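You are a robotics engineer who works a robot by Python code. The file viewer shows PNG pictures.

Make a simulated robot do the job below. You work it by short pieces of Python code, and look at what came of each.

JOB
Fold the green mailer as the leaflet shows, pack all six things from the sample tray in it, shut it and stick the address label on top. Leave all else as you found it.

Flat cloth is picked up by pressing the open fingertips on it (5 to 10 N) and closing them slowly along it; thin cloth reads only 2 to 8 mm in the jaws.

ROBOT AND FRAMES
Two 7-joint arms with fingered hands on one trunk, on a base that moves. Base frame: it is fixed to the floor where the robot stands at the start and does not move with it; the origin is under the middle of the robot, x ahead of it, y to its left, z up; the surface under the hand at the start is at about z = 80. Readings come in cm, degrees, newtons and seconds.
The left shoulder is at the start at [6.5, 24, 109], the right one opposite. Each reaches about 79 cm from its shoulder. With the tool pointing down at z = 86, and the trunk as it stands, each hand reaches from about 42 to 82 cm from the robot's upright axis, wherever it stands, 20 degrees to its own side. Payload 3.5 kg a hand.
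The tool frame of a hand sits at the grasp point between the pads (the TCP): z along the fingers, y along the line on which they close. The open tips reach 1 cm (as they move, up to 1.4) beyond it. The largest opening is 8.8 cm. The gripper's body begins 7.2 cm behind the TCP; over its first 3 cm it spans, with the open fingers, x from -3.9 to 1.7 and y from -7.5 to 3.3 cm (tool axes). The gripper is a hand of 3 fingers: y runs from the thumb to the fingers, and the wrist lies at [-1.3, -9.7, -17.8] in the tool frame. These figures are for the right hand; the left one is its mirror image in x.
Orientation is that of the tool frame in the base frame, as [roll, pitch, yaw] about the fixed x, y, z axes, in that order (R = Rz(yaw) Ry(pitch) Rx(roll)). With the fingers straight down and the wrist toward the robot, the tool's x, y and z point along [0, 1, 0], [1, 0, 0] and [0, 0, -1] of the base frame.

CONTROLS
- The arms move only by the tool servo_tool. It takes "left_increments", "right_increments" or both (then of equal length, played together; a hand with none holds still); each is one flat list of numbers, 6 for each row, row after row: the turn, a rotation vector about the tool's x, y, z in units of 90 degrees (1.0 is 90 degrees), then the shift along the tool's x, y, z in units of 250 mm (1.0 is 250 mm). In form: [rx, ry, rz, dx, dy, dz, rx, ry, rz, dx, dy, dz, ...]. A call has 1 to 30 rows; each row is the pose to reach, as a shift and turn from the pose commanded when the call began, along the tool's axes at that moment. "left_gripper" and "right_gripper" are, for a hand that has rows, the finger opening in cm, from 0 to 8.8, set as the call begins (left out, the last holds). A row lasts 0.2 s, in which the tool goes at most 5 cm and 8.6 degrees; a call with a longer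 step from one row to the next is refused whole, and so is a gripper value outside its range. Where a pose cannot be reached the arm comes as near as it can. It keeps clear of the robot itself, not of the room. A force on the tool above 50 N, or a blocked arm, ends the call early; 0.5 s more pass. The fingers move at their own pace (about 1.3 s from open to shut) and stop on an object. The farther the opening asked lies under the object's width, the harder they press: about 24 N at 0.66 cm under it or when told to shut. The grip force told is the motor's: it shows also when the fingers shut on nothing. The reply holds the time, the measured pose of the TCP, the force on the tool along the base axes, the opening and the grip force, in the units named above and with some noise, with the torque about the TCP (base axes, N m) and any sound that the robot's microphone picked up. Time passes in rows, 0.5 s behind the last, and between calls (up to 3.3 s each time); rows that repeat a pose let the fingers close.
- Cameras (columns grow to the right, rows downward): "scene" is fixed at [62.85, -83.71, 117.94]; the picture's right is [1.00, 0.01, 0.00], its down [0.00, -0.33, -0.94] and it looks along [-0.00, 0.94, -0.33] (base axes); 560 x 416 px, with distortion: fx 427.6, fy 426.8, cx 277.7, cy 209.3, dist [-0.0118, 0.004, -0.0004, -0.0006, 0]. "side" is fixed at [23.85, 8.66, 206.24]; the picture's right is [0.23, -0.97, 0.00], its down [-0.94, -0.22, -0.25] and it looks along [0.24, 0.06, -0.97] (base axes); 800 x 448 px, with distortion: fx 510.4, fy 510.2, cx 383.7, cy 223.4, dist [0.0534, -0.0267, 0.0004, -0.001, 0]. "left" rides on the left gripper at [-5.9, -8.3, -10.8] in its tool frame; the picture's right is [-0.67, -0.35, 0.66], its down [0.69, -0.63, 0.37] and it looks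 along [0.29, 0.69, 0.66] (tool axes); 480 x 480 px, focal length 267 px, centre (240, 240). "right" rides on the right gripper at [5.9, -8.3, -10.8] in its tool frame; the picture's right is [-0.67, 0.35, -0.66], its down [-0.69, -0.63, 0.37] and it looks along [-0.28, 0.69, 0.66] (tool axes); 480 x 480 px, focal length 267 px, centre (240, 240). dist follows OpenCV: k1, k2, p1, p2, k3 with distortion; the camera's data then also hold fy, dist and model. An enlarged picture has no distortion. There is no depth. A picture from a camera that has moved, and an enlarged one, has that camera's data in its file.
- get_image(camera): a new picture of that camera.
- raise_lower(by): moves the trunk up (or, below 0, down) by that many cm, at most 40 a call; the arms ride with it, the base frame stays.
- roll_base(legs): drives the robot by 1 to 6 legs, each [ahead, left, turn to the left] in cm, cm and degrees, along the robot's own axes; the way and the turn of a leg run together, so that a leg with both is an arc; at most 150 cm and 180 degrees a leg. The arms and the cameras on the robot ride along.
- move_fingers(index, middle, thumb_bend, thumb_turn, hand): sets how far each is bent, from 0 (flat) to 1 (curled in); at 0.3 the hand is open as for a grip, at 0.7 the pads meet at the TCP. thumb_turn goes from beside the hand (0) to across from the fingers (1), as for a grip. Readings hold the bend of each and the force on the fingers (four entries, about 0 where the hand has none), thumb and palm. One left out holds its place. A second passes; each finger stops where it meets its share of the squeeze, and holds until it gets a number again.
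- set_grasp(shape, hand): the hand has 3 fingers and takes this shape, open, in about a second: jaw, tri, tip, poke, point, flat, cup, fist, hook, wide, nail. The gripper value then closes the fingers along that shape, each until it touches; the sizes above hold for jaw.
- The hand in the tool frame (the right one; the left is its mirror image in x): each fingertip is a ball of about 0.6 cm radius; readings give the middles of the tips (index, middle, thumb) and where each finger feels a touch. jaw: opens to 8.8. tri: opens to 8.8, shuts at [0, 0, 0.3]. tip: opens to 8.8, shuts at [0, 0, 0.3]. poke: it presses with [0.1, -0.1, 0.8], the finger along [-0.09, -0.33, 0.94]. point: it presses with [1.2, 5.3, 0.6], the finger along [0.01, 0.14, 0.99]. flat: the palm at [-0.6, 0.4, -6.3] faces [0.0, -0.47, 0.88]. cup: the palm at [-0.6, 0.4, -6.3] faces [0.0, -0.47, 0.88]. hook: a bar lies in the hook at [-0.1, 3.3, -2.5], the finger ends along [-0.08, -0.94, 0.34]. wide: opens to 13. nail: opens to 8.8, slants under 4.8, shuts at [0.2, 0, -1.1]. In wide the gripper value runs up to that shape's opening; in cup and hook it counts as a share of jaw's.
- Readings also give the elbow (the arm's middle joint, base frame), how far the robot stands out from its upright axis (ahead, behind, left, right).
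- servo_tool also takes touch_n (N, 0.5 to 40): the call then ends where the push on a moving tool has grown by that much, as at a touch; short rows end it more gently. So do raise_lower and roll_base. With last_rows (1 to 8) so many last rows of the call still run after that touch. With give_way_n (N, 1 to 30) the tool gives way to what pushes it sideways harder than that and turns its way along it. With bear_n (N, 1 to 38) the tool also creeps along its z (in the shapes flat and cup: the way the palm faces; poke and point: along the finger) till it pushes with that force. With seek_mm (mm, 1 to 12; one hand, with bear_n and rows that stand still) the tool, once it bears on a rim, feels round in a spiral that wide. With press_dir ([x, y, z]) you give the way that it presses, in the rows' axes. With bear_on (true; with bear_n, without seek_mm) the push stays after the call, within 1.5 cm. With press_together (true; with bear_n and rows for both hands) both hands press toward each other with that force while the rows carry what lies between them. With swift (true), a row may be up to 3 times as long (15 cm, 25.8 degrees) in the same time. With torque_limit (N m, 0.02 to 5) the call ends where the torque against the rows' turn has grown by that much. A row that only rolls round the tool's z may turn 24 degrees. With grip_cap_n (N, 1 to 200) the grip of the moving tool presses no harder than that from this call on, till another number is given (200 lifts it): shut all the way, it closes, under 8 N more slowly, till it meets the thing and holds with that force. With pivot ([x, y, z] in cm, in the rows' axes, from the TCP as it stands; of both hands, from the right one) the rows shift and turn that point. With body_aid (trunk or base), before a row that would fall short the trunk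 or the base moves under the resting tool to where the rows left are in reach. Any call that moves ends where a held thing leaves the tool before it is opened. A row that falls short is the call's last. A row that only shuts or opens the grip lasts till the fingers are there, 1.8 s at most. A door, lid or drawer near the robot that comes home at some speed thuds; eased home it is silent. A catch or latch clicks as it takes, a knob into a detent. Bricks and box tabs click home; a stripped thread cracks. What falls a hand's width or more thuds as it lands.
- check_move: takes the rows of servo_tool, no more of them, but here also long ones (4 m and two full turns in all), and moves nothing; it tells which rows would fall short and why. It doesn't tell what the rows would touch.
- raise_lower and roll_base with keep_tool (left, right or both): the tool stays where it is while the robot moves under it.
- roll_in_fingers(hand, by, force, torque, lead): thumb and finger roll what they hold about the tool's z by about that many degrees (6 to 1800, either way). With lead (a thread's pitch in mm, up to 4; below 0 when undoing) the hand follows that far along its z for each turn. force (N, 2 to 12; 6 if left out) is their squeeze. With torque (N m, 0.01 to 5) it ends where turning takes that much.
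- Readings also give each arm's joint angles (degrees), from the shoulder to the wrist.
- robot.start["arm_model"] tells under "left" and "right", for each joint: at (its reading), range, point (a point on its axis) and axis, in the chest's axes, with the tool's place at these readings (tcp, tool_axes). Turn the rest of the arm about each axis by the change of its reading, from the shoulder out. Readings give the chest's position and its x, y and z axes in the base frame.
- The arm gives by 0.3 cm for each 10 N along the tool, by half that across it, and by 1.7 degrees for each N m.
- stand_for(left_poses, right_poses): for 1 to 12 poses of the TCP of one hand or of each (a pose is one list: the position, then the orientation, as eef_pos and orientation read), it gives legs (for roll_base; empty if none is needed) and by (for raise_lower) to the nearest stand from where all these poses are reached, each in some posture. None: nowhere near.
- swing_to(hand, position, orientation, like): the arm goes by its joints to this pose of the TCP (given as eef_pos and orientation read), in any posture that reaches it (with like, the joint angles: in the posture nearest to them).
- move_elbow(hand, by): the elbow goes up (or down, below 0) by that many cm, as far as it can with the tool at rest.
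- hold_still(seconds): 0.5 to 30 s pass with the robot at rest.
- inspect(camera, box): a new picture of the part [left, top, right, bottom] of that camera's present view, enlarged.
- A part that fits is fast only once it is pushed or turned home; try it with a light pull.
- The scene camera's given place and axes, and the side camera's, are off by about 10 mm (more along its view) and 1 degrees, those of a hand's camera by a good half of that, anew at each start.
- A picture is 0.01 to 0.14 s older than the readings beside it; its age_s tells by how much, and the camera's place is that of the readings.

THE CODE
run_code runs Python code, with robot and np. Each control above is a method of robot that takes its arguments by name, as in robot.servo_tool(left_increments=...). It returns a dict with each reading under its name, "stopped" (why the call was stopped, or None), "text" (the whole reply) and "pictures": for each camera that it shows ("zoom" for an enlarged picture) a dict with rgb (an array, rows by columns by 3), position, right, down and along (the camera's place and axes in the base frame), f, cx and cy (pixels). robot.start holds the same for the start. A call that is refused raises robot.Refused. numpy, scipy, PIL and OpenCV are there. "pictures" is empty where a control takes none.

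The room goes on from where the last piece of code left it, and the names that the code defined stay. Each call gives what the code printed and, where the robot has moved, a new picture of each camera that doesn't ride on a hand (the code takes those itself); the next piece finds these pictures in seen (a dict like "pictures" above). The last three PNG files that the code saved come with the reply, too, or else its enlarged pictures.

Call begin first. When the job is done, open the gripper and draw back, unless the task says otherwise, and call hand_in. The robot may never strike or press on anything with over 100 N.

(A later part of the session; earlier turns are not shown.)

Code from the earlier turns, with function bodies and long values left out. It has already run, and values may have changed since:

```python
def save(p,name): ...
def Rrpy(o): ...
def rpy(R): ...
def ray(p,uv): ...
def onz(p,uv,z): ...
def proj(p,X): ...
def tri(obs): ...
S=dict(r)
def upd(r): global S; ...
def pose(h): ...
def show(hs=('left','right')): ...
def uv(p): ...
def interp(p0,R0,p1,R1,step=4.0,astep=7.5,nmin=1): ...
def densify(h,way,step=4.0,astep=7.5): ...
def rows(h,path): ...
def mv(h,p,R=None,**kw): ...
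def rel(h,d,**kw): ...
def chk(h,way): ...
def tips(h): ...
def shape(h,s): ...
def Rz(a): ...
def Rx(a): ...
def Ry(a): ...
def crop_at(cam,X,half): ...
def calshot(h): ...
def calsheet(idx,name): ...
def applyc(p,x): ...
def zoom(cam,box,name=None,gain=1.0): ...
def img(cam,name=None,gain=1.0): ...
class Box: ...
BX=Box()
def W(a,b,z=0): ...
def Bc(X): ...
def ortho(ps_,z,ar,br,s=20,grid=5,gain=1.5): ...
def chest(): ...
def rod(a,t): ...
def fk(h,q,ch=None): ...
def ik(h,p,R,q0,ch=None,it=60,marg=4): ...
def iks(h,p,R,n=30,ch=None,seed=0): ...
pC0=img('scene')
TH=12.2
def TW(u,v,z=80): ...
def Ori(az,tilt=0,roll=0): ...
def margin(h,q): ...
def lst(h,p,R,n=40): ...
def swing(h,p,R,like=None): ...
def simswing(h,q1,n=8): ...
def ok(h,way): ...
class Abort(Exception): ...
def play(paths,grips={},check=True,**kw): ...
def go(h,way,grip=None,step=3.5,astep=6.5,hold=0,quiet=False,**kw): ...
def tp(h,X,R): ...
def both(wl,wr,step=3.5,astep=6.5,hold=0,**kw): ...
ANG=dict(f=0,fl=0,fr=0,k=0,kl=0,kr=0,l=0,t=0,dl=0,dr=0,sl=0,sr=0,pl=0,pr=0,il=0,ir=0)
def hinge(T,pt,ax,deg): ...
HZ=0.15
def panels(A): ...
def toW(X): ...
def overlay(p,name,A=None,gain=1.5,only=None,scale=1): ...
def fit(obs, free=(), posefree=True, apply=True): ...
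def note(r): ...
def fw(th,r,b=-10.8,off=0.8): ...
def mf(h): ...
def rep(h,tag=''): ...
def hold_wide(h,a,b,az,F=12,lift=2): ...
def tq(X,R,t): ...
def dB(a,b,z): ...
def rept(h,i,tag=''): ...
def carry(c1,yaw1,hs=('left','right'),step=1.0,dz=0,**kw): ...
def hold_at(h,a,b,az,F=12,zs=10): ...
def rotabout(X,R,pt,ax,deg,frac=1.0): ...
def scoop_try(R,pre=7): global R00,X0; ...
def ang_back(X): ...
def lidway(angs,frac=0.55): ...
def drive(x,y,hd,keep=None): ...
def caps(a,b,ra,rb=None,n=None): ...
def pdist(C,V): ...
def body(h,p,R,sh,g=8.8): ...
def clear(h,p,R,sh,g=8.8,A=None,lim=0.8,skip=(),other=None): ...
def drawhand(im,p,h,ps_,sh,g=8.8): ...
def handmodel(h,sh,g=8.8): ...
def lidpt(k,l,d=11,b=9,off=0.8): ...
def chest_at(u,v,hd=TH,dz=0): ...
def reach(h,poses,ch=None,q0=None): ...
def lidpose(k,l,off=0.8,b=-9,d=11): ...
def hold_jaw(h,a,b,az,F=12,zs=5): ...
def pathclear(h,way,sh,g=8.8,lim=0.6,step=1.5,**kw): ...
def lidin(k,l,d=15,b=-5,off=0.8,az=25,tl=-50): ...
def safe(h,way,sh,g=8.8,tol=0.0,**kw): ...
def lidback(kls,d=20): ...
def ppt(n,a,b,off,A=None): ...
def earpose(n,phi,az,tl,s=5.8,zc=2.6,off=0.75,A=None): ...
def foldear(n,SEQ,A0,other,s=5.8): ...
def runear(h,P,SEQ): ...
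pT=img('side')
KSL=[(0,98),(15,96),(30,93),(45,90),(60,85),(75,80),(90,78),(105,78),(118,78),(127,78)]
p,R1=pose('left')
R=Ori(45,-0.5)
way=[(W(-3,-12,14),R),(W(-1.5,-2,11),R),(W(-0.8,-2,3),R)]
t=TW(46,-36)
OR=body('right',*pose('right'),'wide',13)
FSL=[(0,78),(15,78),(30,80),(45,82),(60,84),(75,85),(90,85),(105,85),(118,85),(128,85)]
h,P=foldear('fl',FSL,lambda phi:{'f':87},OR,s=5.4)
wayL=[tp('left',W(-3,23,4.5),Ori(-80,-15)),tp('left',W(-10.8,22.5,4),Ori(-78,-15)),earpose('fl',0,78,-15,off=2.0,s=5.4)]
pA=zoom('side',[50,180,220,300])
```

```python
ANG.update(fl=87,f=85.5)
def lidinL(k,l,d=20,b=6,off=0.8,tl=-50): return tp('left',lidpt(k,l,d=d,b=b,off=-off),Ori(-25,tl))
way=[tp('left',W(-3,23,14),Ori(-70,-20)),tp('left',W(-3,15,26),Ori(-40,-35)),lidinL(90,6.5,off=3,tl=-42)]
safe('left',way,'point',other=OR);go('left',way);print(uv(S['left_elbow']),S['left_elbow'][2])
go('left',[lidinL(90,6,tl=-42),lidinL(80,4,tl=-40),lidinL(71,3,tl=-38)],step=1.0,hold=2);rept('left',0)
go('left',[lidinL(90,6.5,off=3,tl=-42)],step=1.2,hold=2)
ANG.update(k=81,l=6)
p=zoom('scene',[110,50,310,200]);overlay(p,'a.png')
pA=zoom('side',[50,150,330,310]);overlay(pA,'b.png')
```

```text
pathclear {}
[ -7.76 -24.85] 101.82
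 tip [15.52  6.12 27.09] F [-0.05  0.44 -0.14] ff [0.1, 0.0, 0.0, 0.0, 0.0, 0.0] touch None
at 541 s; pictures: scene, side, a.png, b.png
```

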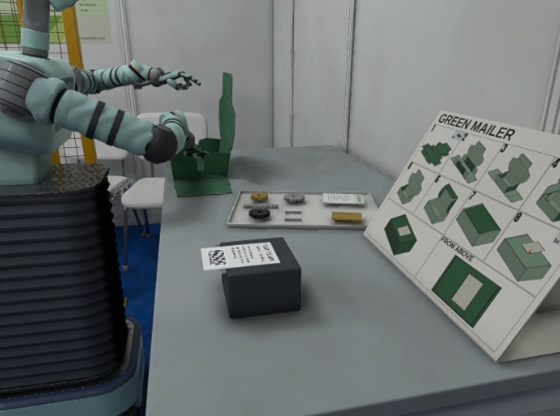

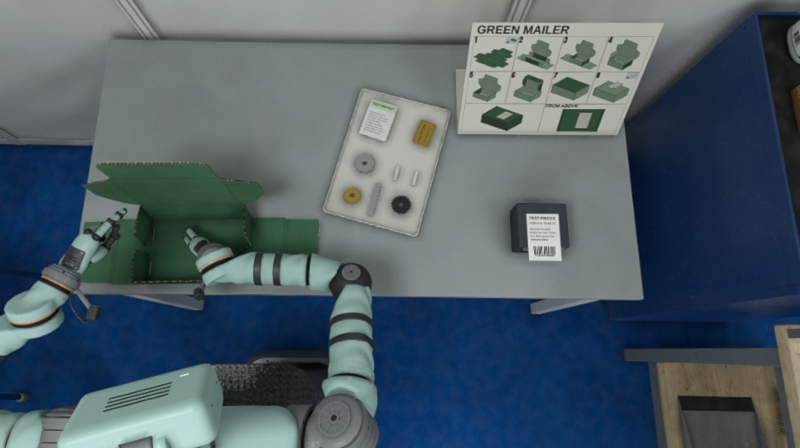

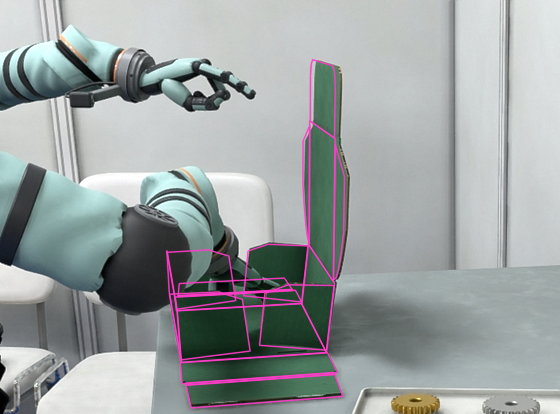

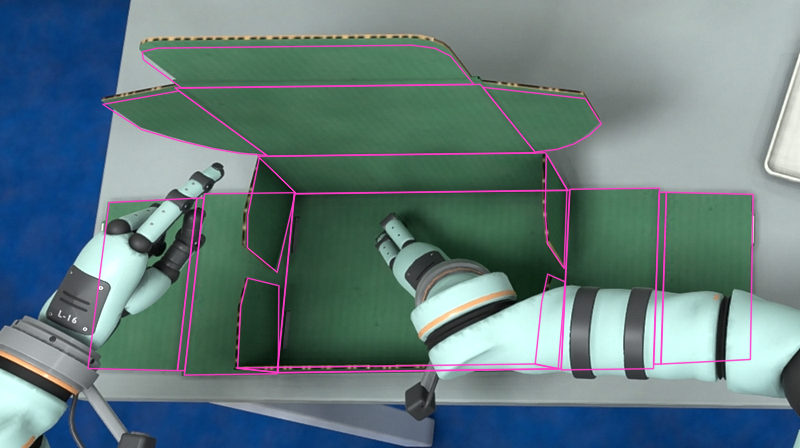

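```python
ANG.update(k=80.5,l=5.5)
way=[tp('left',W(-3,17,24),Ori(-45,-30)),(W(-1,27,14),Ori(-80,-10))]
safe('left',way,'point',other=OR);go('left',way)
shape('left','nail');go('left',[pose('left')],grip=4.6,hold=7)
TH_L=np.array(S['left_fingertips'][2]);print(S['left_fingertips'])
go('right',[pose('right')],hold=5,bear_n=16,bear_on=True,quiet=True)
R=Ori(-88,-4)
go('left',[tq(W(0,30.3,5),R,TH_L),tq(W(0,30.3,1.1),R,TH_L)],step=2)
rept('left',2);print(uv(tips('left')[2]))
q=img('left','a.png',1.3);u=proj(q,tips('left')[2])[0]
zoom('left',[u[0]-70,u[1]-70,u[0]+70,u[1]+70],'b.png',1.5)
```

```text
pathclear {}
[[-0.04, 2.86, -1.0], [0.74, -0.49, -3.97], [-0.03, -2.89, -1.12]]
 tip [-0.1  30.34  1.13] F [-0.54  0.34  0.4 ] ff [0.1, 0.1, 0.0, 0.0, 0.1, 0.1] touch None
[0.   9.88]
at 551 s; pictures: scene, side, a.png, b.png
```

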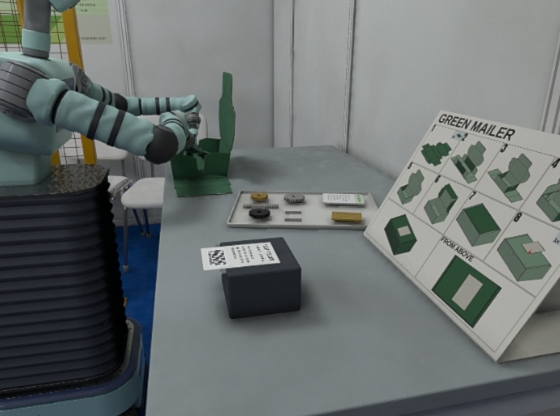

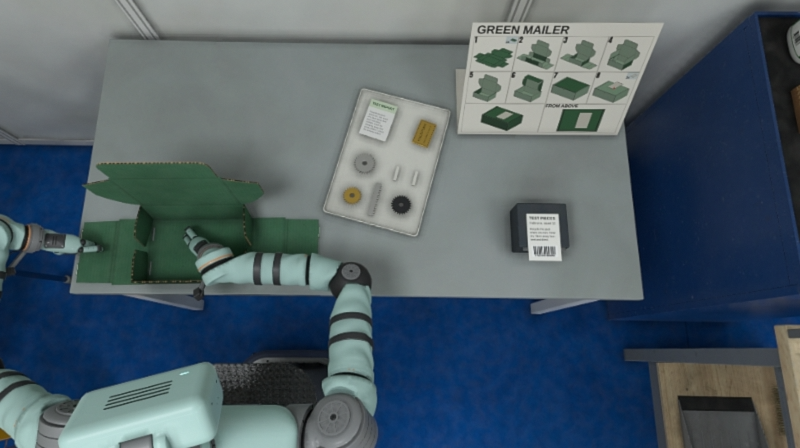

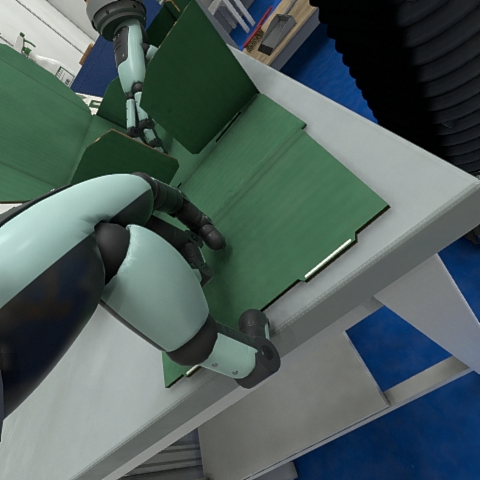

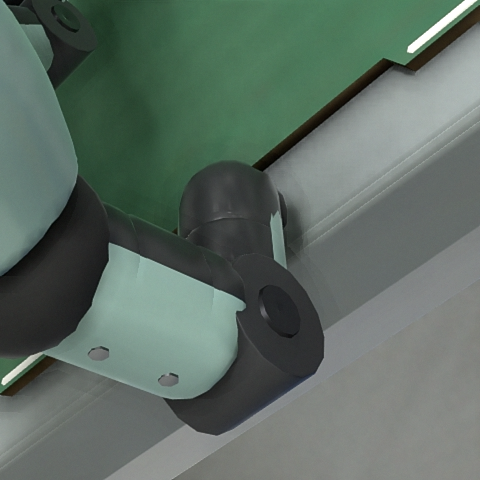

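```python
def Fb(h): return Rz(-BX.yaw)@mf(h)
def side_scoop(h,TT,pre=5.5,b0=30.0,amax=40):
    sg=1 if h=='left' else -1;R=pose(h)[1]
    go(h,[tq(W(0,sg*b0,1.0),R,TT)],step=1)
    dn=[float(x) for x in R.T@np.array([0,0,-1.])]
    go(h,[pose(h)],hold=9,bear_n=2.5,press_dir=dn,quiet=True);rept(h,2,'down')
    for d in (0.25,0.2,0.2,0.15,0.15,0.15,0.15,0.15):
        p,R1=pose(h)
        go(h,[(p+dB(0,-sg*d,0),R1)],step=0.2,hold=2,bear_n=2.5,press_dir=dn,quiet=True);rept(h,2)
        if sg*Fb(h)[1]>pre-1: break
    NT=TT+np.array([0,0.4,0.65])
    def ang():
        x=Bc(pose(h)[0]+pose(h)[1]@NT);return np.degrees(np.arctan2(x[2]-HZ,sg*x[1]-12.5)),np.hypot(x[2]-HZ,sg*x[1]-12.5)
    for da in (2,3,5,5,5,5,5,5,5,5,5):
        p,R1=pose(h);X=p+R1@NT;a0,r0=ang()
        way=[tq(*rotabout(X,R1,(0,sg*12.5,HZ),(sg,0,0),a,0.8),NT) for a in (da/2,da)]
        t=np.radians(a0+da/2);pd=[float(x) for x in R1.T@dB(0,-sg*np.cos(t),-np.sin(t))]
        go(h,way,step=0.25,hold=1,bear_n=pre,press_dir=pd,quiet=True);a1,r1=ang();rept(h,2,np.round([a1,r1],2))
        if S[h+'_finger forces'][4]<1.2 or r1<15.6 or a1>amax: break
side_scoop('left',TH_L)
img('left','a.png',1.3)
pA=zoom('side',[50,180,220,300]);overlay(pA,'b.png')
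```

```text
down tip [ 0.31 30.19  0.71] F [-0.19 -0.15  1.78] ff [0.1, 0.1, 0.0, 0.0, 3.4, 0.0] touch [None, None, [0.37, -2.66, -0.41]]
 tip [ 0.14 29.82  0.49] F [0.55 1.36 1.83] ff [0.0, 0.0, 0.1, 0.0, 2.0, 0.1] touch [None, None, [0.07, -2.63, -0.5]]
 tip [ 0.07 29.84  0.72] F [0.94 4.18 2.96] ff [0.0, 0.1, 0.0, 0.0, 5.9, 0.0] touch [None, None, [0.08, -2.69, -0.63]]
 tip [ 0.11 29.61  0.63] F [0.33 6.63 2.37] ff [0.0, 0.0, 0.0, 0.0, 7.9, 0.0] touch [None, None, [0.12, -2.67, -0.46]]
[ 1.37 16.71] tip [ 0.03 29.71  1.12] F [-1.05  4.58 -0.4 ] ff [0.1, 0.0, 0.0, 0.1, 5.5, 0.0] touch [None, None, [0.19, -2.57, -0.44]]
[ 4.5  16.58] tip [ 0.06 29.52  2.04] F [-0.59  5.6   0.7 ] ff [0.1, 0.1, 0.1, 0.1, 5.6, 0.1] touch [None, None, [0.14, -2.61, -0.36]]
[ 9.65 16.57] tip [ 0.03 29.29  3.55] F [-0.56  4.05  1.  ] ff [0.1, 0.0, 0.0, 0.0, 3.6, 0.0] touch [None, None, [0.27, -2.68, -0.4]]
[14.58 16.52] tip [ 0.13 28.89  4.96] F [0.53 4.71 0.2 ] ff [0.0, 0.0, 0.1, 0.0, 4.7, 0.1] touch [None, None, [0.26, -2.7, -0.45]]
[19.95 16.43] tip [ 0.1  28.16  6.46] F [1.73 3.28 1.2 ] ff [0.0, 0.0, 0.1, 0.0, 4.4, 0.0] touch [None, None, [0.36, -2.6, -0.38]]
[25.01 15.81] tip [ 0.23 27.19  7.59] F [0.6  0.37 0.  ] ff [0.1, 0.0, 0.1, 0.0, 0.1, 0.0] touch None
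at 567 s; pictures: scene, side, a.png, b.png
```

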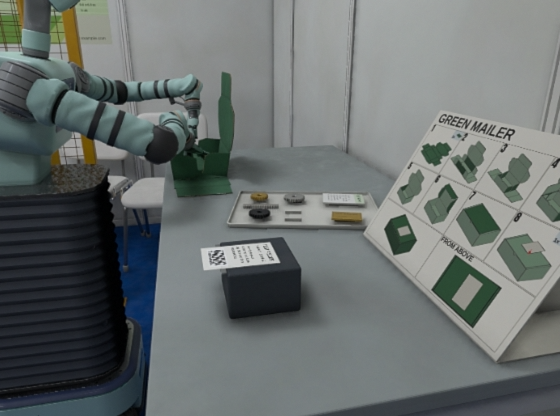

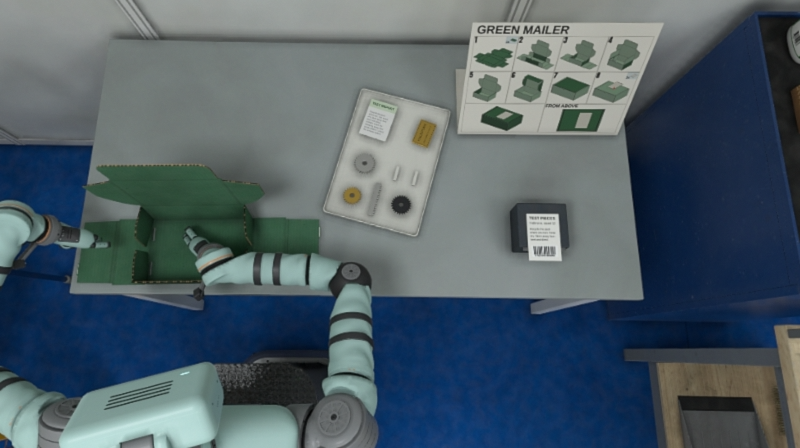

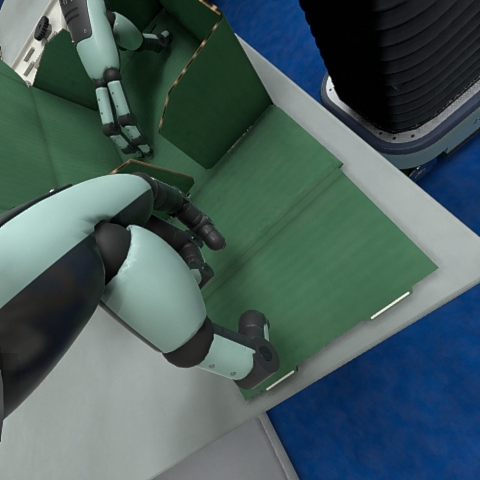

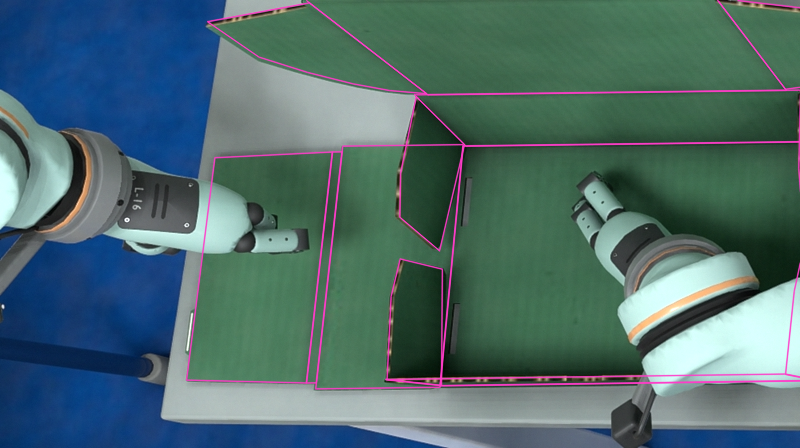

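```python
R=Ori(-88,-12)
go('left',[tq(W(0,33,7),R,TH_L),tq(W(0,34,1.0),R,TH_L)],step=2)
q=img('left','a.png',1.3);u=proj(q,W(-5,29.2,0.3))[0]
p=zoom('left',[u[0]-70,u[1]-70,u[0]+70,u[1]+70]);overlay(p,'b.png',only=['il'])
```

```text
at 570 s; pictures: scene, side, a.png, b.png
```

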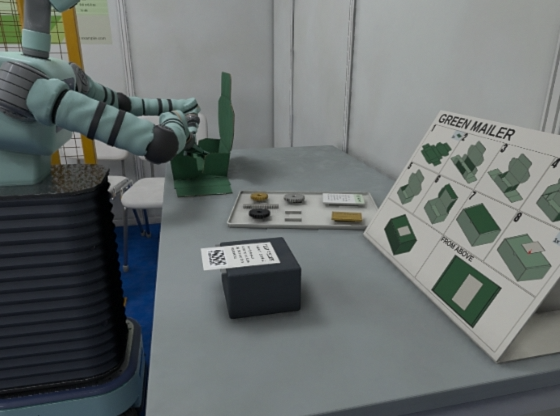

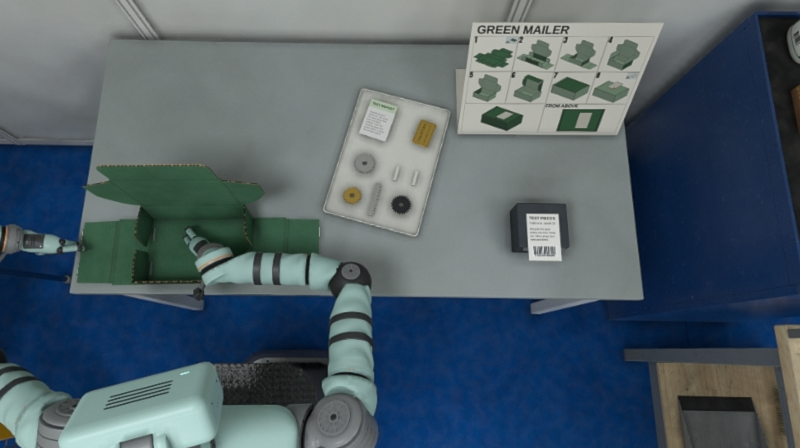

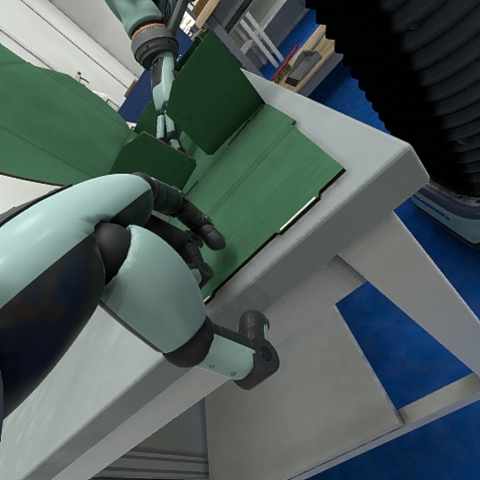

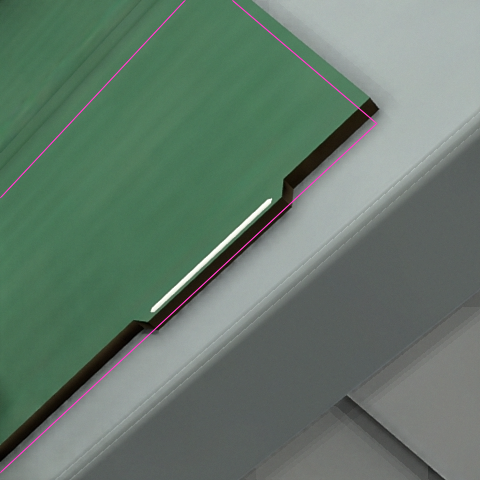

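```python
def side_scoop(h,TT,pre=7.5,b0=30.0,amax=42):
    sg=1 if h=='left' else -1;R=Ori(-sg*88,-4)
    go(h,[tq(W(0,sg*(b0+0.3),2.0),R,TT),tq(W(0,sg*b0,1.0),R,TT)],step=1)
    dn=[float(x) for x in R.T@np.array([0,0,-1.])]
    go(h,[pose(h)],hold=9,bear_n=2.5,press_dir=dn,quiet=True);rept(h,2,'down')
    for d in (0.25,0.2,0.2,0.15,0.15,0.15,0.15,0.15):
        p,R1=pose(h)
        go(h,[(p+dB(0,-sg*d,0),R1)],step=0.2,hold=2,bear_n=2.5,press_dir=dn,quiet=True);rept(h,2)
        if sg*Fb(h)[1]>pre-2: break
    NT=TT+np.array([0,0.4,0.65])
    def ang():
        x=Bc(pose(h)[0]+pose(h)[1]@NT);return np.degrees(np.arctan2(x[2]-HZ,sg*x[1]-12.5)),np.hypot(x[2]-HZ,sg*x[1]-12.5)
    for da in (2,3,5,5,4,4,4,4,4,4,4,4):
        p,R1=pose(h);X=p+R1@NT;a0,r0=ang()
        way=[tq(*rotabout(X,R1,(0,sg*12.5,HZ),(sg,0,0),a,1.0),NT) for a in (da/2,da)]
        t=np.radians(a0+da/2);pd=[float(x) for x in R1.T@dB(0,-sg*np.cos(t),-np.sin(t))]
        go(h,way,step=0.2,hold=2,bear_n=pre,press_dir=pd,quiet=True);a1,r1=ang();rept(h,2,np.round([a1,r1],2))
        if S[h+'_finger forces'][4]<1.2 or r1<15.2 or a1>amax: break
go('right',[pose('right')],hold=5,bear_n=20,bear_on=True,quiet=True)
side_scoop('left',TH_L,b0=29.9)
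img('left','a.png',1.3)
pA=zoom('side',[50,180,220,300]);overlay(pA,'b.png')
```

```text
down tip [ 0.08 29.91  0.73] F [ 0.16 -0.1   0.94] ff [0.1, 0.1, 0.1, 0.0, 3.3, 0.1] touch [None, None, [0.33, -2.61, -0.43]]
 tip [ 0.04 29.84  0.68] F [0.55 1.74 2.18] ff [0.1, 0.0, 0.1, 0.0, 4.3, 0.0] touch [None, None, [0.18, -2.58, -0.55]]
 tip [ 0.05 29.83  0.71] F [-0.3   3.62  3.41] ff [0.0, 0.0, 0.0, 0.1, 5.6, 0.0] touch [None, None, [0.11, -2.66, -0.58]]
 tip [ 0.06 29.66  0.69] F [-0.6   8.42  2.71] ff [0.0, 0.0, 0.0, 0.0, 10.2, 0.0] touch [None, None, [0.13, -2.67, -0.43]]
[ 1.52 16.62] tip [ 0.04 29.57  1.18] F [-0.5   8.84  0.06] ff [0.1, 0.0, 0.2, 0.0, 8.9, 0.1] touch [None, None, [0.13, -2.63, -0.37]]
[ 4.88 16.63] tip [-0.08 29.4   2.29] F [0.01 7.8  0.71] ff [0.0, 0.1, 0.0, 0.0, 7.7, 0.0] touch [None, None, [0.24, -2.51, -0.53]]
[ 9.67 16.32] tip [-0.04 29.    3.62] F [0.71 5.81 0.81] ff [0.0, 0.0, 0.0, 0.1, 6.2, 0.1] touch [None, None, [0.37, -2.69, -0.42]]
[14.41 16.14] tip [-0.13 28.48  4.93] F [-0.63  4.85  1.1 ] ff [0.0, 0.0, 0.0, 0.1, 4.9, 0.0] touch [None, None, [0.31, -2.61, -0.4]]
[18.56 15.75] tip [-0.08 27.73  5.95] F [0.82 4.51 1.38] ff [0.0, 0.0, 0.0, 0.0, 4.9, 0.1] touch [None, None, [0.29, -2.7, -0.34]]
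[23.08 15.35] tip [ 0.1  26.81  6.88] F [-0.33 -0.12  0.17] ff [0.0, 0.0, 0.1, 0.1, 0.0, 0.1] touch None
at 590 s; pictures: scene, side, a.png, b.png
```

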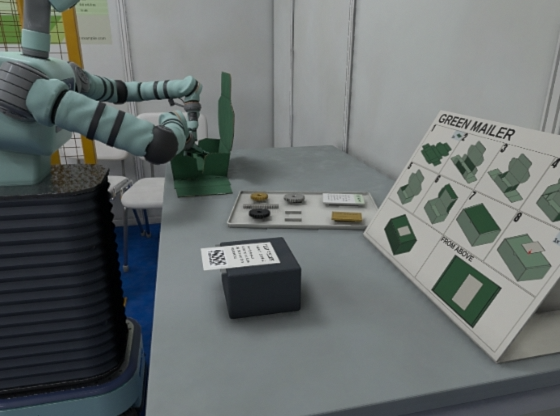

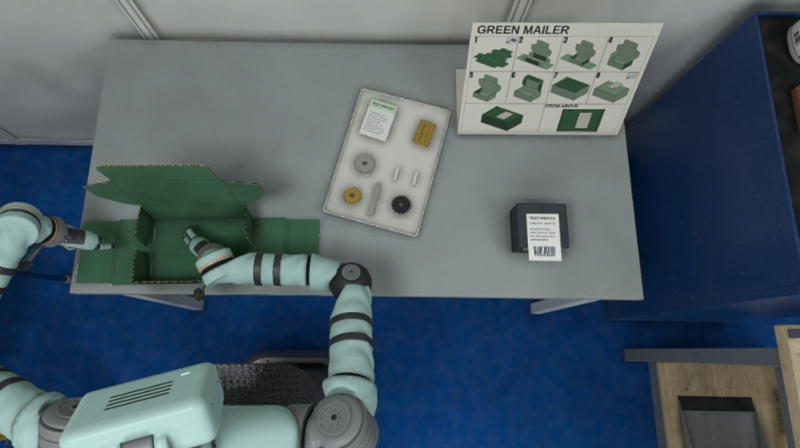

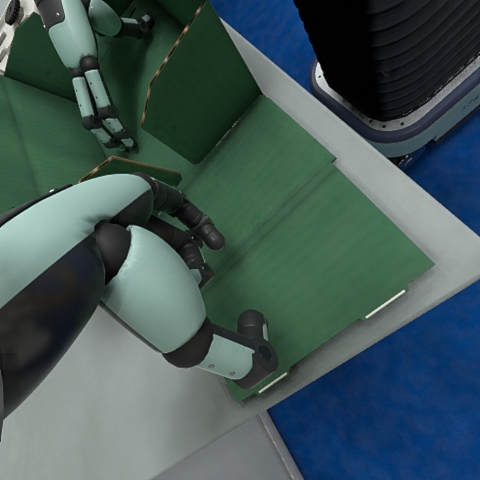

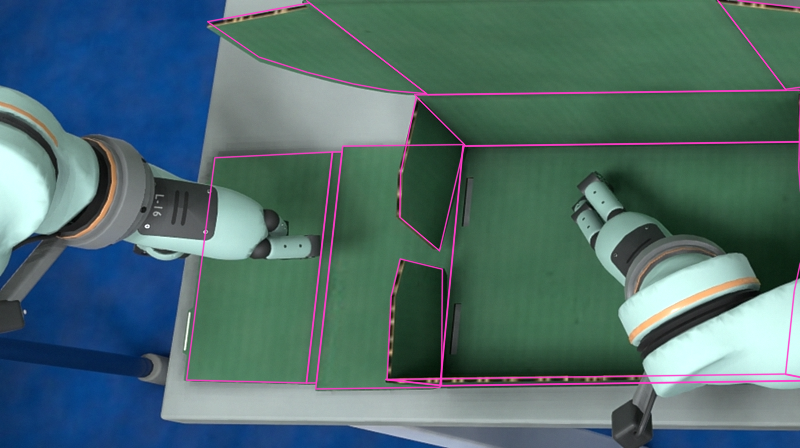

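```python
R=Ori(-88,-12)
go('left',[tq(W(0,33,7),R,TH_L),tq(W(0,34,1.5),R,TH_L)],step=2)
q=img('left','a.png',1.3);u=proj(q,W(-5,29.2,0.3))[0]
p=zoom('left',[u[0]-70,u[1]-70,u[0]+70,u[1]+70]);overlay(p,'b.png',only=['il'])
```

```text
at 592 s; pictures: scene, side, a.png, b.png
```

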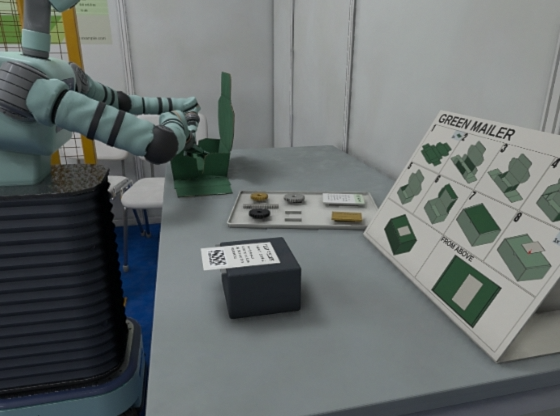

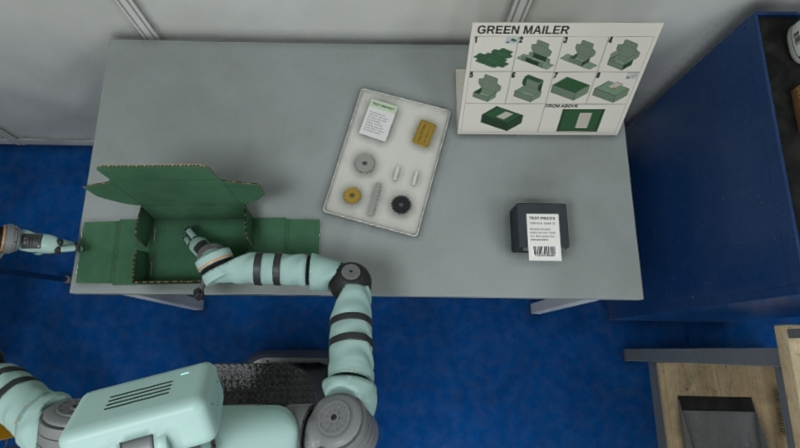

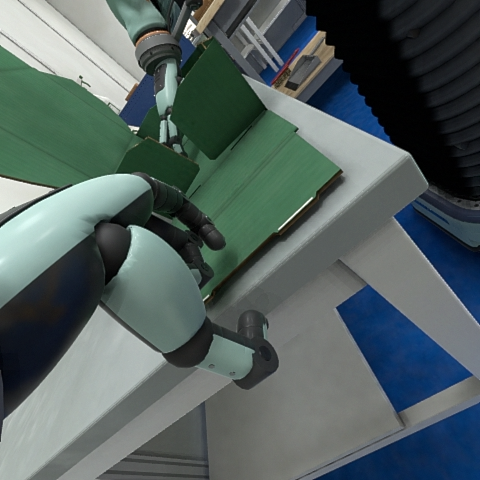

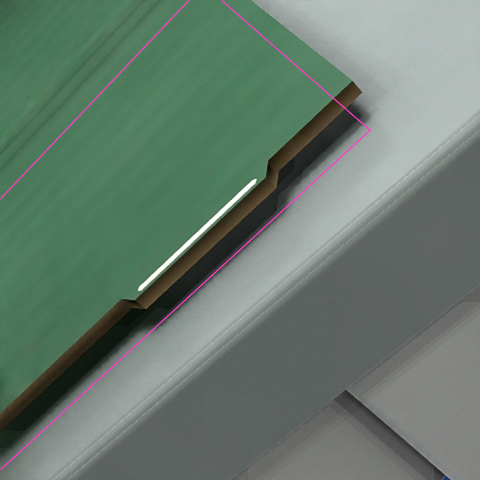

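```python
go('left',[(W(0,32,6),pose('left')[1]),(W(-2,26,15),Ori(-60,-5))])
rel('right',[0,0,2],quiet=True)
t=TW(44,-44);drive(t[0],t[1],TH,keep='both')
shape('left','jaw')
OR=body('right',*pose('right'),'wide',13)
R=Ori(0,0);aw=Bc(ppt('f',-8.15-5.8,7,0))[0];print(aw)
way=[(W(-6,16,15),Ori(-20,0)),(W(aw,7,13),R),(W(aw,7,5.9),R)]
safe('left',way,'jaw',4.5,other=OR);go('left',way,grip=4.5)
go('left',[pose('left')],grip=0,hold=9,grip_cap_n=14);show()
c=uv(BX.c);carry(TW(c[0]-5.3,c[1]),BX.yaw,step=0.5)
go('left',[pose('left')],grip=4.5,hold=5,grip_cap_n=200)
rel('left',[0,0,8])
pA=zoom('side',[30,170,320,310]);overlay(pA,'b.png')
```

```text
[-13.2, 33.05, 12.6] None
-8.6050627552215
pathclear {}
left p [27.26, 63.31, 85.96] o [-179.9, -0.1, 103.4] F [0.3, -0.6, 0.3] w 0.01 ff [9.3, 4.7, 0.0, 0.0, 13.9, 0.1] elb [1.71, 85.86, 103.43]
right p [37.16, 56.44, 80.68] o [179.5, 0.2, 148.8] F [0.0, -0.4, 0.1] w 12.94 ff [0.0, 0.0, 0.0, 0.0, 0.0, 0.0] elb [28.87, 18.82, 98.96]
at 613 s; pictures: scene, side, b.png
```

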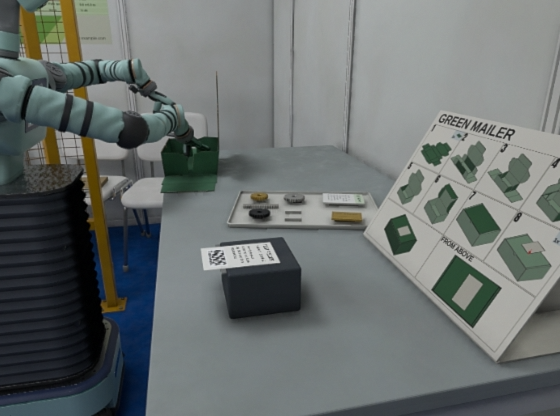

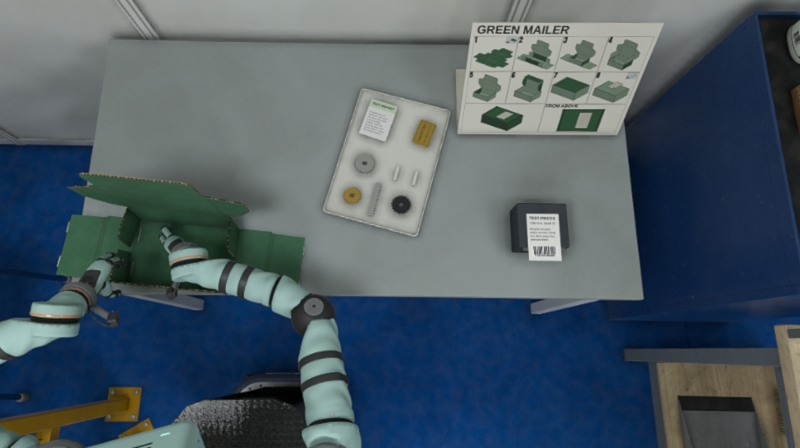

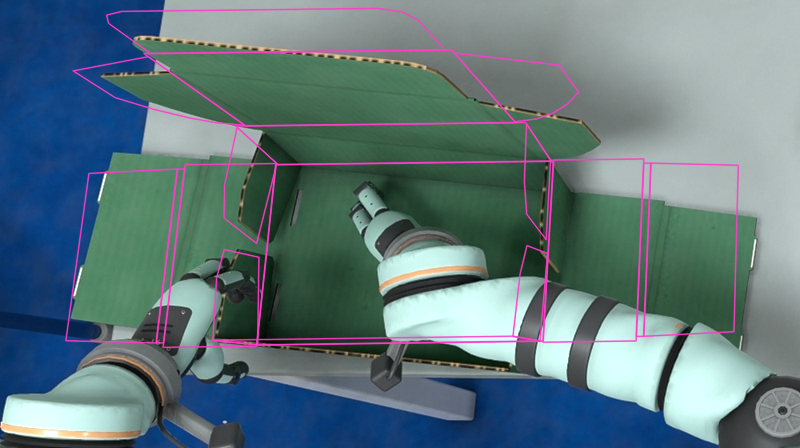

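```python
ANG.update(il=2.5)
fit([(pA,'il',2,(112,152)),(pA,'il',1,(71,319)),(pA,'ir',2,(757,217)),(pA,'sr',2,(665,200)),(pA,'base',1,(300,166)),(pA,'dl',5,(101,75)),(pA,'dr',5,(582,121))],['k'])
overlay(pA,'b.png')
print([uv(toW(x)) for x in panels(ANG)['il']],[uv(toW(x)) for x in panels(ANG)['ir']],[uv(toW(x)) for x in panels(ANG)['base']])
print([Bc(x) for x in tips('right')])
```

```text
d [-1.19 -1.47 -6.47] {'k': np.float64(83.1)} res cm [ 0.12  0.1   0.05 -0.03 -0.03 -0.02 -0.16 -0.   -0.1  -0.06  0.06 -0.01  0.04  0.04]
box [35.15 62.15 80.  ] 7.21 uv [26.2  9.3]
[array([4.3 , 3.33]), array([-3.53,  4.32]), array([-2.22, 19.36]), array([ 5.67, 18.97])] [array([46.74, -0.37]), array([54.64, -0.76]), array([55.95, 14.28]), array([48.11, 15.27])] [array([13.04,  2.27]), array([14.46, 18.51]), array([39.36, 16.33]), array([37.95,  0.1 ])]
[array([4.75, 5.31, 2.04]), array([5.76, 4.41, 1.96]), array([-3.64, -6.17,  1.94])]
at 613 s; pictures: b.png
```

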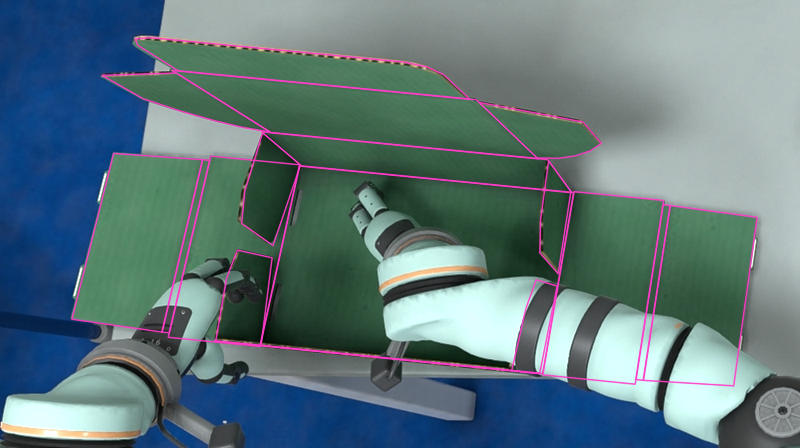

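```python
go('left',[(W(-8,18,16),Ori(-25,-10))])
shape('left','point')
t=TW(43,-37);drive(t[0],t[1],TH,keep='both')
hold_at('right',-0.8,-3,45,F=14,zs=1.0)
OR=body('right',*pose('right'),'wide',13)
def sidept(sg,th,r,a=0,off=0.8):
    t=np.radians(th);return W(a,sg*(12.5+r*np.cos(t)+off*np.sin(t)),HZ+r*np.sin(t)-off*np.cos(t))
SL=[(0,15.8,-2,-42,-45),(8,15.6,-2,-42,-45),(16,15,-2,-45,-45),(30,13,-1.5,-50,-45),(42,10.5,-1,-55,-45),(52,8,0,-62,-45),(62,7.2,0,-68,-42),(75,7,0,-72,-38),(88,7,0,-75,-35)]
PL=[tp('left',sidept(1,th,r,a),Ori(az,tl)) for th,r,a,az,tl in SL]
for s_,q in zip(SL,PL): print(s_[0],[x for x in clear('left',*q,'point',A={'sl':s_[0],'il':0},other=OR)])
wayL=[tp('left',W(-5,29,12),Ori(-42,-35)),tp('left',W(-4,33,4),Ori(-42,-45)),tp('left',W(-4,32,-1.8),Ori(-42,-45)),tp('left',W(-2,28.4,-1.8),Ori(-42,-45))]
print(ok('left',wayL+PL),uv(toW([-2,28.4,0])));reach('left',wayL+PL[::2]);show()
```

```text
[-6.67, 36.21, 12.5] None
hold [array([4.06, 2.52, 1.08]), array([5.11, 1.58, 0.89]), array([-5.72, -7.97,  1.02])] [0.0, 8.1, 0.0, 0.0, 6.7, 0.0]
0 [(-4.7, 'cam', 'table'), (-3.6, 'wrist', 'table'), (-3.5, 'middle', 'table'), (-3.4, 'flange', 'table'), (-3.2, 'thumb', 'table'), (-1.7, 'palm', 'table'), (-1.3, 'tip', 'table'), (-0.8, 'index', 'il'), (-0.6, 'index', 'table'), (0.0, 'tip', 'il'), (0.8, 'thumb', 'il')]
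8 [(-2.5, 'cam', 'table'), (-1.4, 'wrist', 'table'), (-1.3, 'middle', 'table'), (-1.2, 'flange', 'table'), (-1.0, 'thumb', 'table'), (-0.7, 'index', 'il'), (0.0, 'tip', 'il'), (0.5, 'palm', 'table')]
16 [(-0.8, 'index', 'il'), (-0.5, 'cam', 'table'), (0.1, 'tip', 'il')]
30 [(-0.5, 'index', 'il'), (0.1, 'tip', 'il')]
42 [(-0.0, 'index', 'il'), (0.1, 'tip', 'il')]
52 [(0.1, 'tip', 'pl'), (0.1, 'tip', 'sl'), (0.3, 'index', 'il'), (0.4, 'index', 'pl'), (0.4, 'tip', 'il'), (0.7, 'index', 'sl')]
62 [(0.1, 'tip', 'sl'), (0.5, 'index', 'il'), (0.5, 'index', 'pl'), (0.5, 'index', 'sl'), (0.5, 'tip', 'pl')]
75 [(0.1, 'tip', 'sl'), (0.7, 'index', 'pl'), (0.7, 'index', 'sl'), (0.7, 'tip', 'pl')]
88 [(0.1, 'tip', 'sl'), (0.5, 'tip', 'fl'), (0.7, 'tip', 'pl')]
left hand would fall short: row 1, 2, 3, 4, 5, 6, 7, 8, 9, 10, 11, 12, 13 (row 1: joint 3, 5 at its end (1 is at the shoulder); short by 5.5 cm and 10.0 degrees; another posture of the arm reaches the last pose; with body_aid the robot looks for a place from which the rows are in reach)
False [-2.26  9.78]
left err 5.5 [ 145.  143. -143.   99.  160.  -61.  -66.] elb [ -9. -37.] 107.0 sh-wr 43
left err 13.8 [ 136.  143. -143.  101.  160.  -51.  -76.] elb [ -8. -39.] 109.0 sh-wr 42
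left err 17.6 [ 122.  124. -143.  101.  160.  -40.  -73.] elb [-10. -32.] 116.0 sh-wr 42
left err 17.4 [ 118.  117. -143.  106.  160.  -28.  -76.] elb [-10. -29.] 117.0 sh-wr 40
left err 16.8 [ 120.  120. -143.  107.  160.  -29.  -76.] elb [-10. -30.] 117.0 sh-wr 40
left err 14.8 [ 128.  127. -143.  106.  160.  -41.  -72.] elb [-10. -33.] 114.0 sh-wr 40
left err 13.9 [ 131.  122. -143.  110.  160.  -43.  -71.] elb [-10. -31.] 116.0 sh-wr 38
left err 14.9 [ 129.  109. -143.  112.  160.  -40.  -74.] elb [-10. -25.] 119.0 sh-wr 38
left err 0.0 [  26.   57.   -3.   74.  160. -103.  -54.] elb [ -5. -19.] 94.0 sh-wr 50
left p [24.86, 78.95, 96.01] o [169.8, 0.1, 72.5] F [0.2, 1.2, -1.1] w 8.05 ff [0.1, 0.0, 0.0, 0.1, 0.0, 0.0] elb [-12.34, 85.25, 125.85]
right p [34.88, 59.19, 79.76] o [179.1, 0.1, 142.4] F [0.1, -2.5, 15.0] w 12.95 ff [0.0, 8.1, 0.0, 0.0, 6.7, 0.0] elb [33.37, 22.28, 95.92]
at 622 s; pictures: scene, side
```

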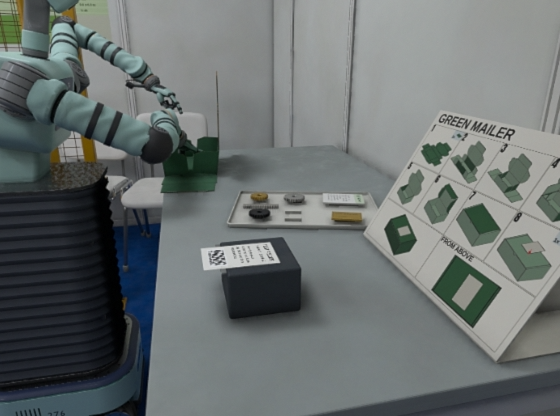

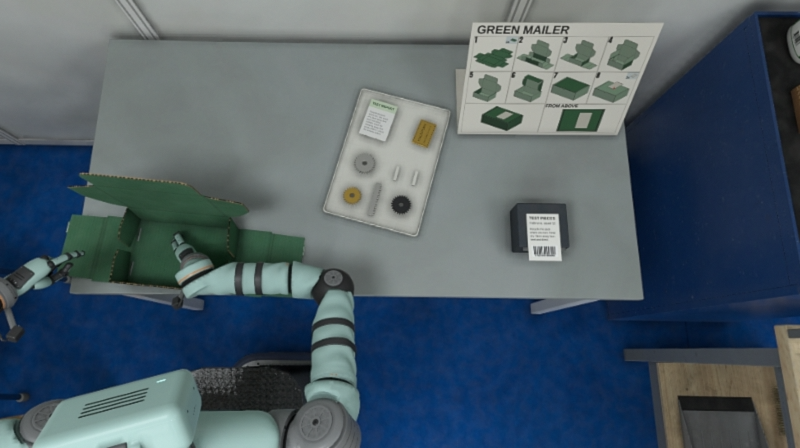

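```python
print(S['left_joint angles'])
o=lst('left',*wayL[-1]);print();o=lst('left',*PL[-1])
pp=zoom('scene',[85,270,150,320],'a.png',1.3)
```

```text
[53.0, 131.0, -59.8, 135.0, 139.9, -16.3, -27.8]
[ 38.  77. -84.  54.  12.  92.  12.] m 52 elb [ -0.  90. 101.] uv [ -9. -19.]
[ 29.  76. -65.  54.   1.  87.  19.] m 52 elb [ -2.  90. 100.] uv [ -9. -21.]
[ 16.  40.  31.  53. -99. 105.  48.] m 51 elb [-4. 82. 87.] uv [ -2. -24.]
[ 15.  68. -29.  53. -26.  84.  33.] m 51 elb [-5. 89. 96.] uv [ -8. -25.]
[ 12.  62. -13.  53. -42.  85.  39.] m 51 elb [-6. 87. 94.] uv [ -7. -26.]
[ 12.  47.  17.  53. -79.  96.  48.] m 51 elb [-5. 84. 89.] uv [ -4. -26.]
[ 11.  55.   1.  53. -58.  89.  44.] m 51 elb [-6. 86. 92.] uv [ -6. -26.]
[  19.   36.   42.   53. -115.  114.   46.] m 49 elb [-2. 81. 86.] uv [  0. -23.]
[  47.   77. -101.   54. -103.  -96. -116.] m 46 elb [  2.  90. 102.] uv [ -8. -18.]
[  32.   77.  -72.   54. -122.  -89. -112.] m 42 elb [ -1.  90. 101.] uv [ -9. -21.]

[ 34.  74. -35.  75. -50.  87.  53.] m 69 elb [  1.  90. 101.] uv [ -9. -19.]
[ 55.  83. -72.  76. -26.  83.  40.] m 64 elb [  3.  91. 107.] uv [ -9. -16.]
[ 26.  54.   1.  74. -90. 106.  62.] m 58 elb [ 1. 86. 93.] uv [ -5. -19.]
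[ 67.  84. -90.  76. -17.  83.  33.] m 57 elb [  4.  91. 109.] uv [ -8. -15.]
[  29.   39.   20.   74. -121.  128.   56.] m 36 elb [ 3. 82. 88.] uv [  0. -18.]
[  29.   39.   21.   74.  150. -129.  -32.] m 14 elb [ 4. 82. 88.] uv [  0. -17.]
[  67.   84.  -90.   76. -150.  -83.  -99.] m 14 elb [  4.  91. 109.] uv [ -8. -15.]
[  34.   29.   35.   75.  152. -152.  -13.] m 12 elb [ 7. 78. 86.] uv [  4. -15.]
[  55.   83.  -72.   76. -159.  -83.  -93.] m 5 elb [  3.  91. 107.] uv [ -9. -16.]
[  98.   75. -143.   75.    7.   91.   11.] m 4 elb [ 11.  88. 115.] uv [-4. -9.]
at 622 s; pictures: a.png
```

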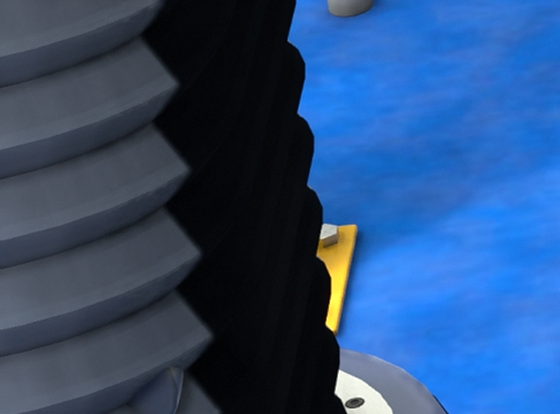

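```python
X=onz(pT,(124,404),0.5);print('post1',uv(X),uv(onz(pC0,(113,305),0.5)))
rel('right',[0,0,1.5],quiet=True)
t=TW(54,-40);drive(t[0],t[1],TH,keep='right')
mv('left',TW(6,0,104),pose('left')[1])
pt=TW(0,4,104);R=Ori(-45,-35)
q,e=ik('left',pt,R,[20,60,-10,80,-60,90,50]);print(q,e)
def simswing(h,q1,n=10,sh='point'):
    q0=np.array(S[h+'_joint angles'])
    for s in np.linspace(0,1,n):
        p,R,pts,_=fk(h,q0+(q1-q0)*s);print('tcp',uv(p).round(),p[2].round(),'wr',uv(pts[5]).round(),pts[5][2].round(),'elb',uv(pts[3]).round(),pts[3][2].round(),clear(h,p,R,sh,lim=3)[:1])
simswing('left',q)
```

```text
post1 [-20.61 -33.28] [-21.69 -33.2 ]
[-6.97, 24.72, 12.8] None
[ -8.39  92.26  24.23  67.46 -46.32  91.83  72.56] 0.001773137341431217
tcp [ 6. -0.] 104.0 wr [ -1. -11.] 120.0 elb [  4. -39.] 121.0 []
tcp [1. 6.] 107.0 wr [-1. -8.] 122.0 elb [  3. -36.] 122.0 []
tcp [-2. 12.] 112.0 wr [-0. -5.] 122.0 elb [  3. -34.] 123.0 []
tcp [-2. 17.] 117.0 wr [-0. -3.] 122.0 elb [  3. -31.] 122.0 []
tcp [ 1. 20.] 120.0 wr [-1. -1.] 122.0 elb [  2. -29.] 121.0 []
tcp [ 4. 20.] 122.0 wr [-2.  1.] 120.0 elb [  2. -28.] 119.0 []
tcp [ 6. 18.] 120.0 wr [-4.  1.] 119.0 elb [  1. -27.] 117.0 []
tcp [ 6. 15.] 116.0 wr [-7. -0.] 117.0 elb [  1. -28.] 114.0 []
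tcp [ 4. 10.] 110.0 wr [-11.  -3.] 115.0 elb [  0. -29.] 112.0 []
tcp [0. 4.] 104.0 wr [-15.  -7.] 113.0 elb [ -0. -31.] 110.0 []
at 627 s; pictures: scene, side
```

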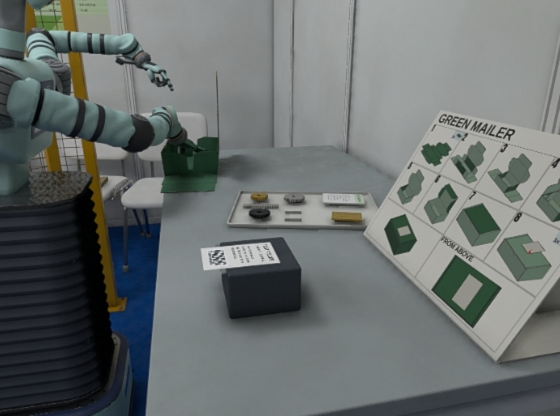

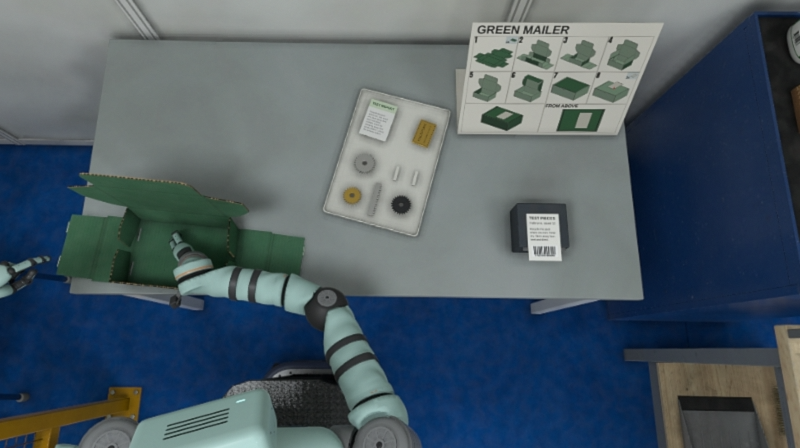

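```python
pt=TW(2,6,100);R=Ori(-45,-35)
q,e=ik('left',pt,R,[20,55,10,70,-70,100,60]);print(q,e)
swing('left',pt,R,q);print(uv(S['left_elbow']),S['left_elbow'][2])
def elbow(h,z):
    r=upd(robot.move_elbow(hand=h,by=float(z-S[h+'_elbow'][2])));note(r);print(h,'elbow',uv(S[h+'_elbow']),S[h+'_elbow'][2],S[h+'_joint angles'])
elbow('left',98)
t=TW(44,-37);drive(t[0],t[1],TH,keep='both');print(uv(S['left_elbow']),S['left_elbow'][2],S['left_joint angles'])
hold_at('right',-0.8,-3,45,F=14,zs=1.0)
OR=body('right',*pose('right'),'wide',13)
print(ok('left',wayL+PL))
```

```text
[  8.15  76.74  25.2   71.88 -70.73  93.96  81.9 ] 0.0006108309814502298
None [5.9, 77.2, 25.6, 73.1, -68.6, 92.4, 81.8]
[  0.61 -29.88] 102.91
left elbow [  1.91 -27.86] 98.75 [14.6, 67.5, 34.3, 73.8, -90.1, 104.4, 84.5]
[-6.41, 34.71, 12.6] None
[ -5.92 -28.14] 93.76 [7.2, 56.5, 41.0, 103.3, -93.2, 93.8, 106.3]
hold [array([3.78, 2.36, 0.86]), array([4.91, 1.52, 0.76]), array([-5.77, -8.04,  0.68])] [0.0, 7.1, 0.0, 0.0, 3.1, 0.0]
True
at 639 s; pictures: scene, side
```

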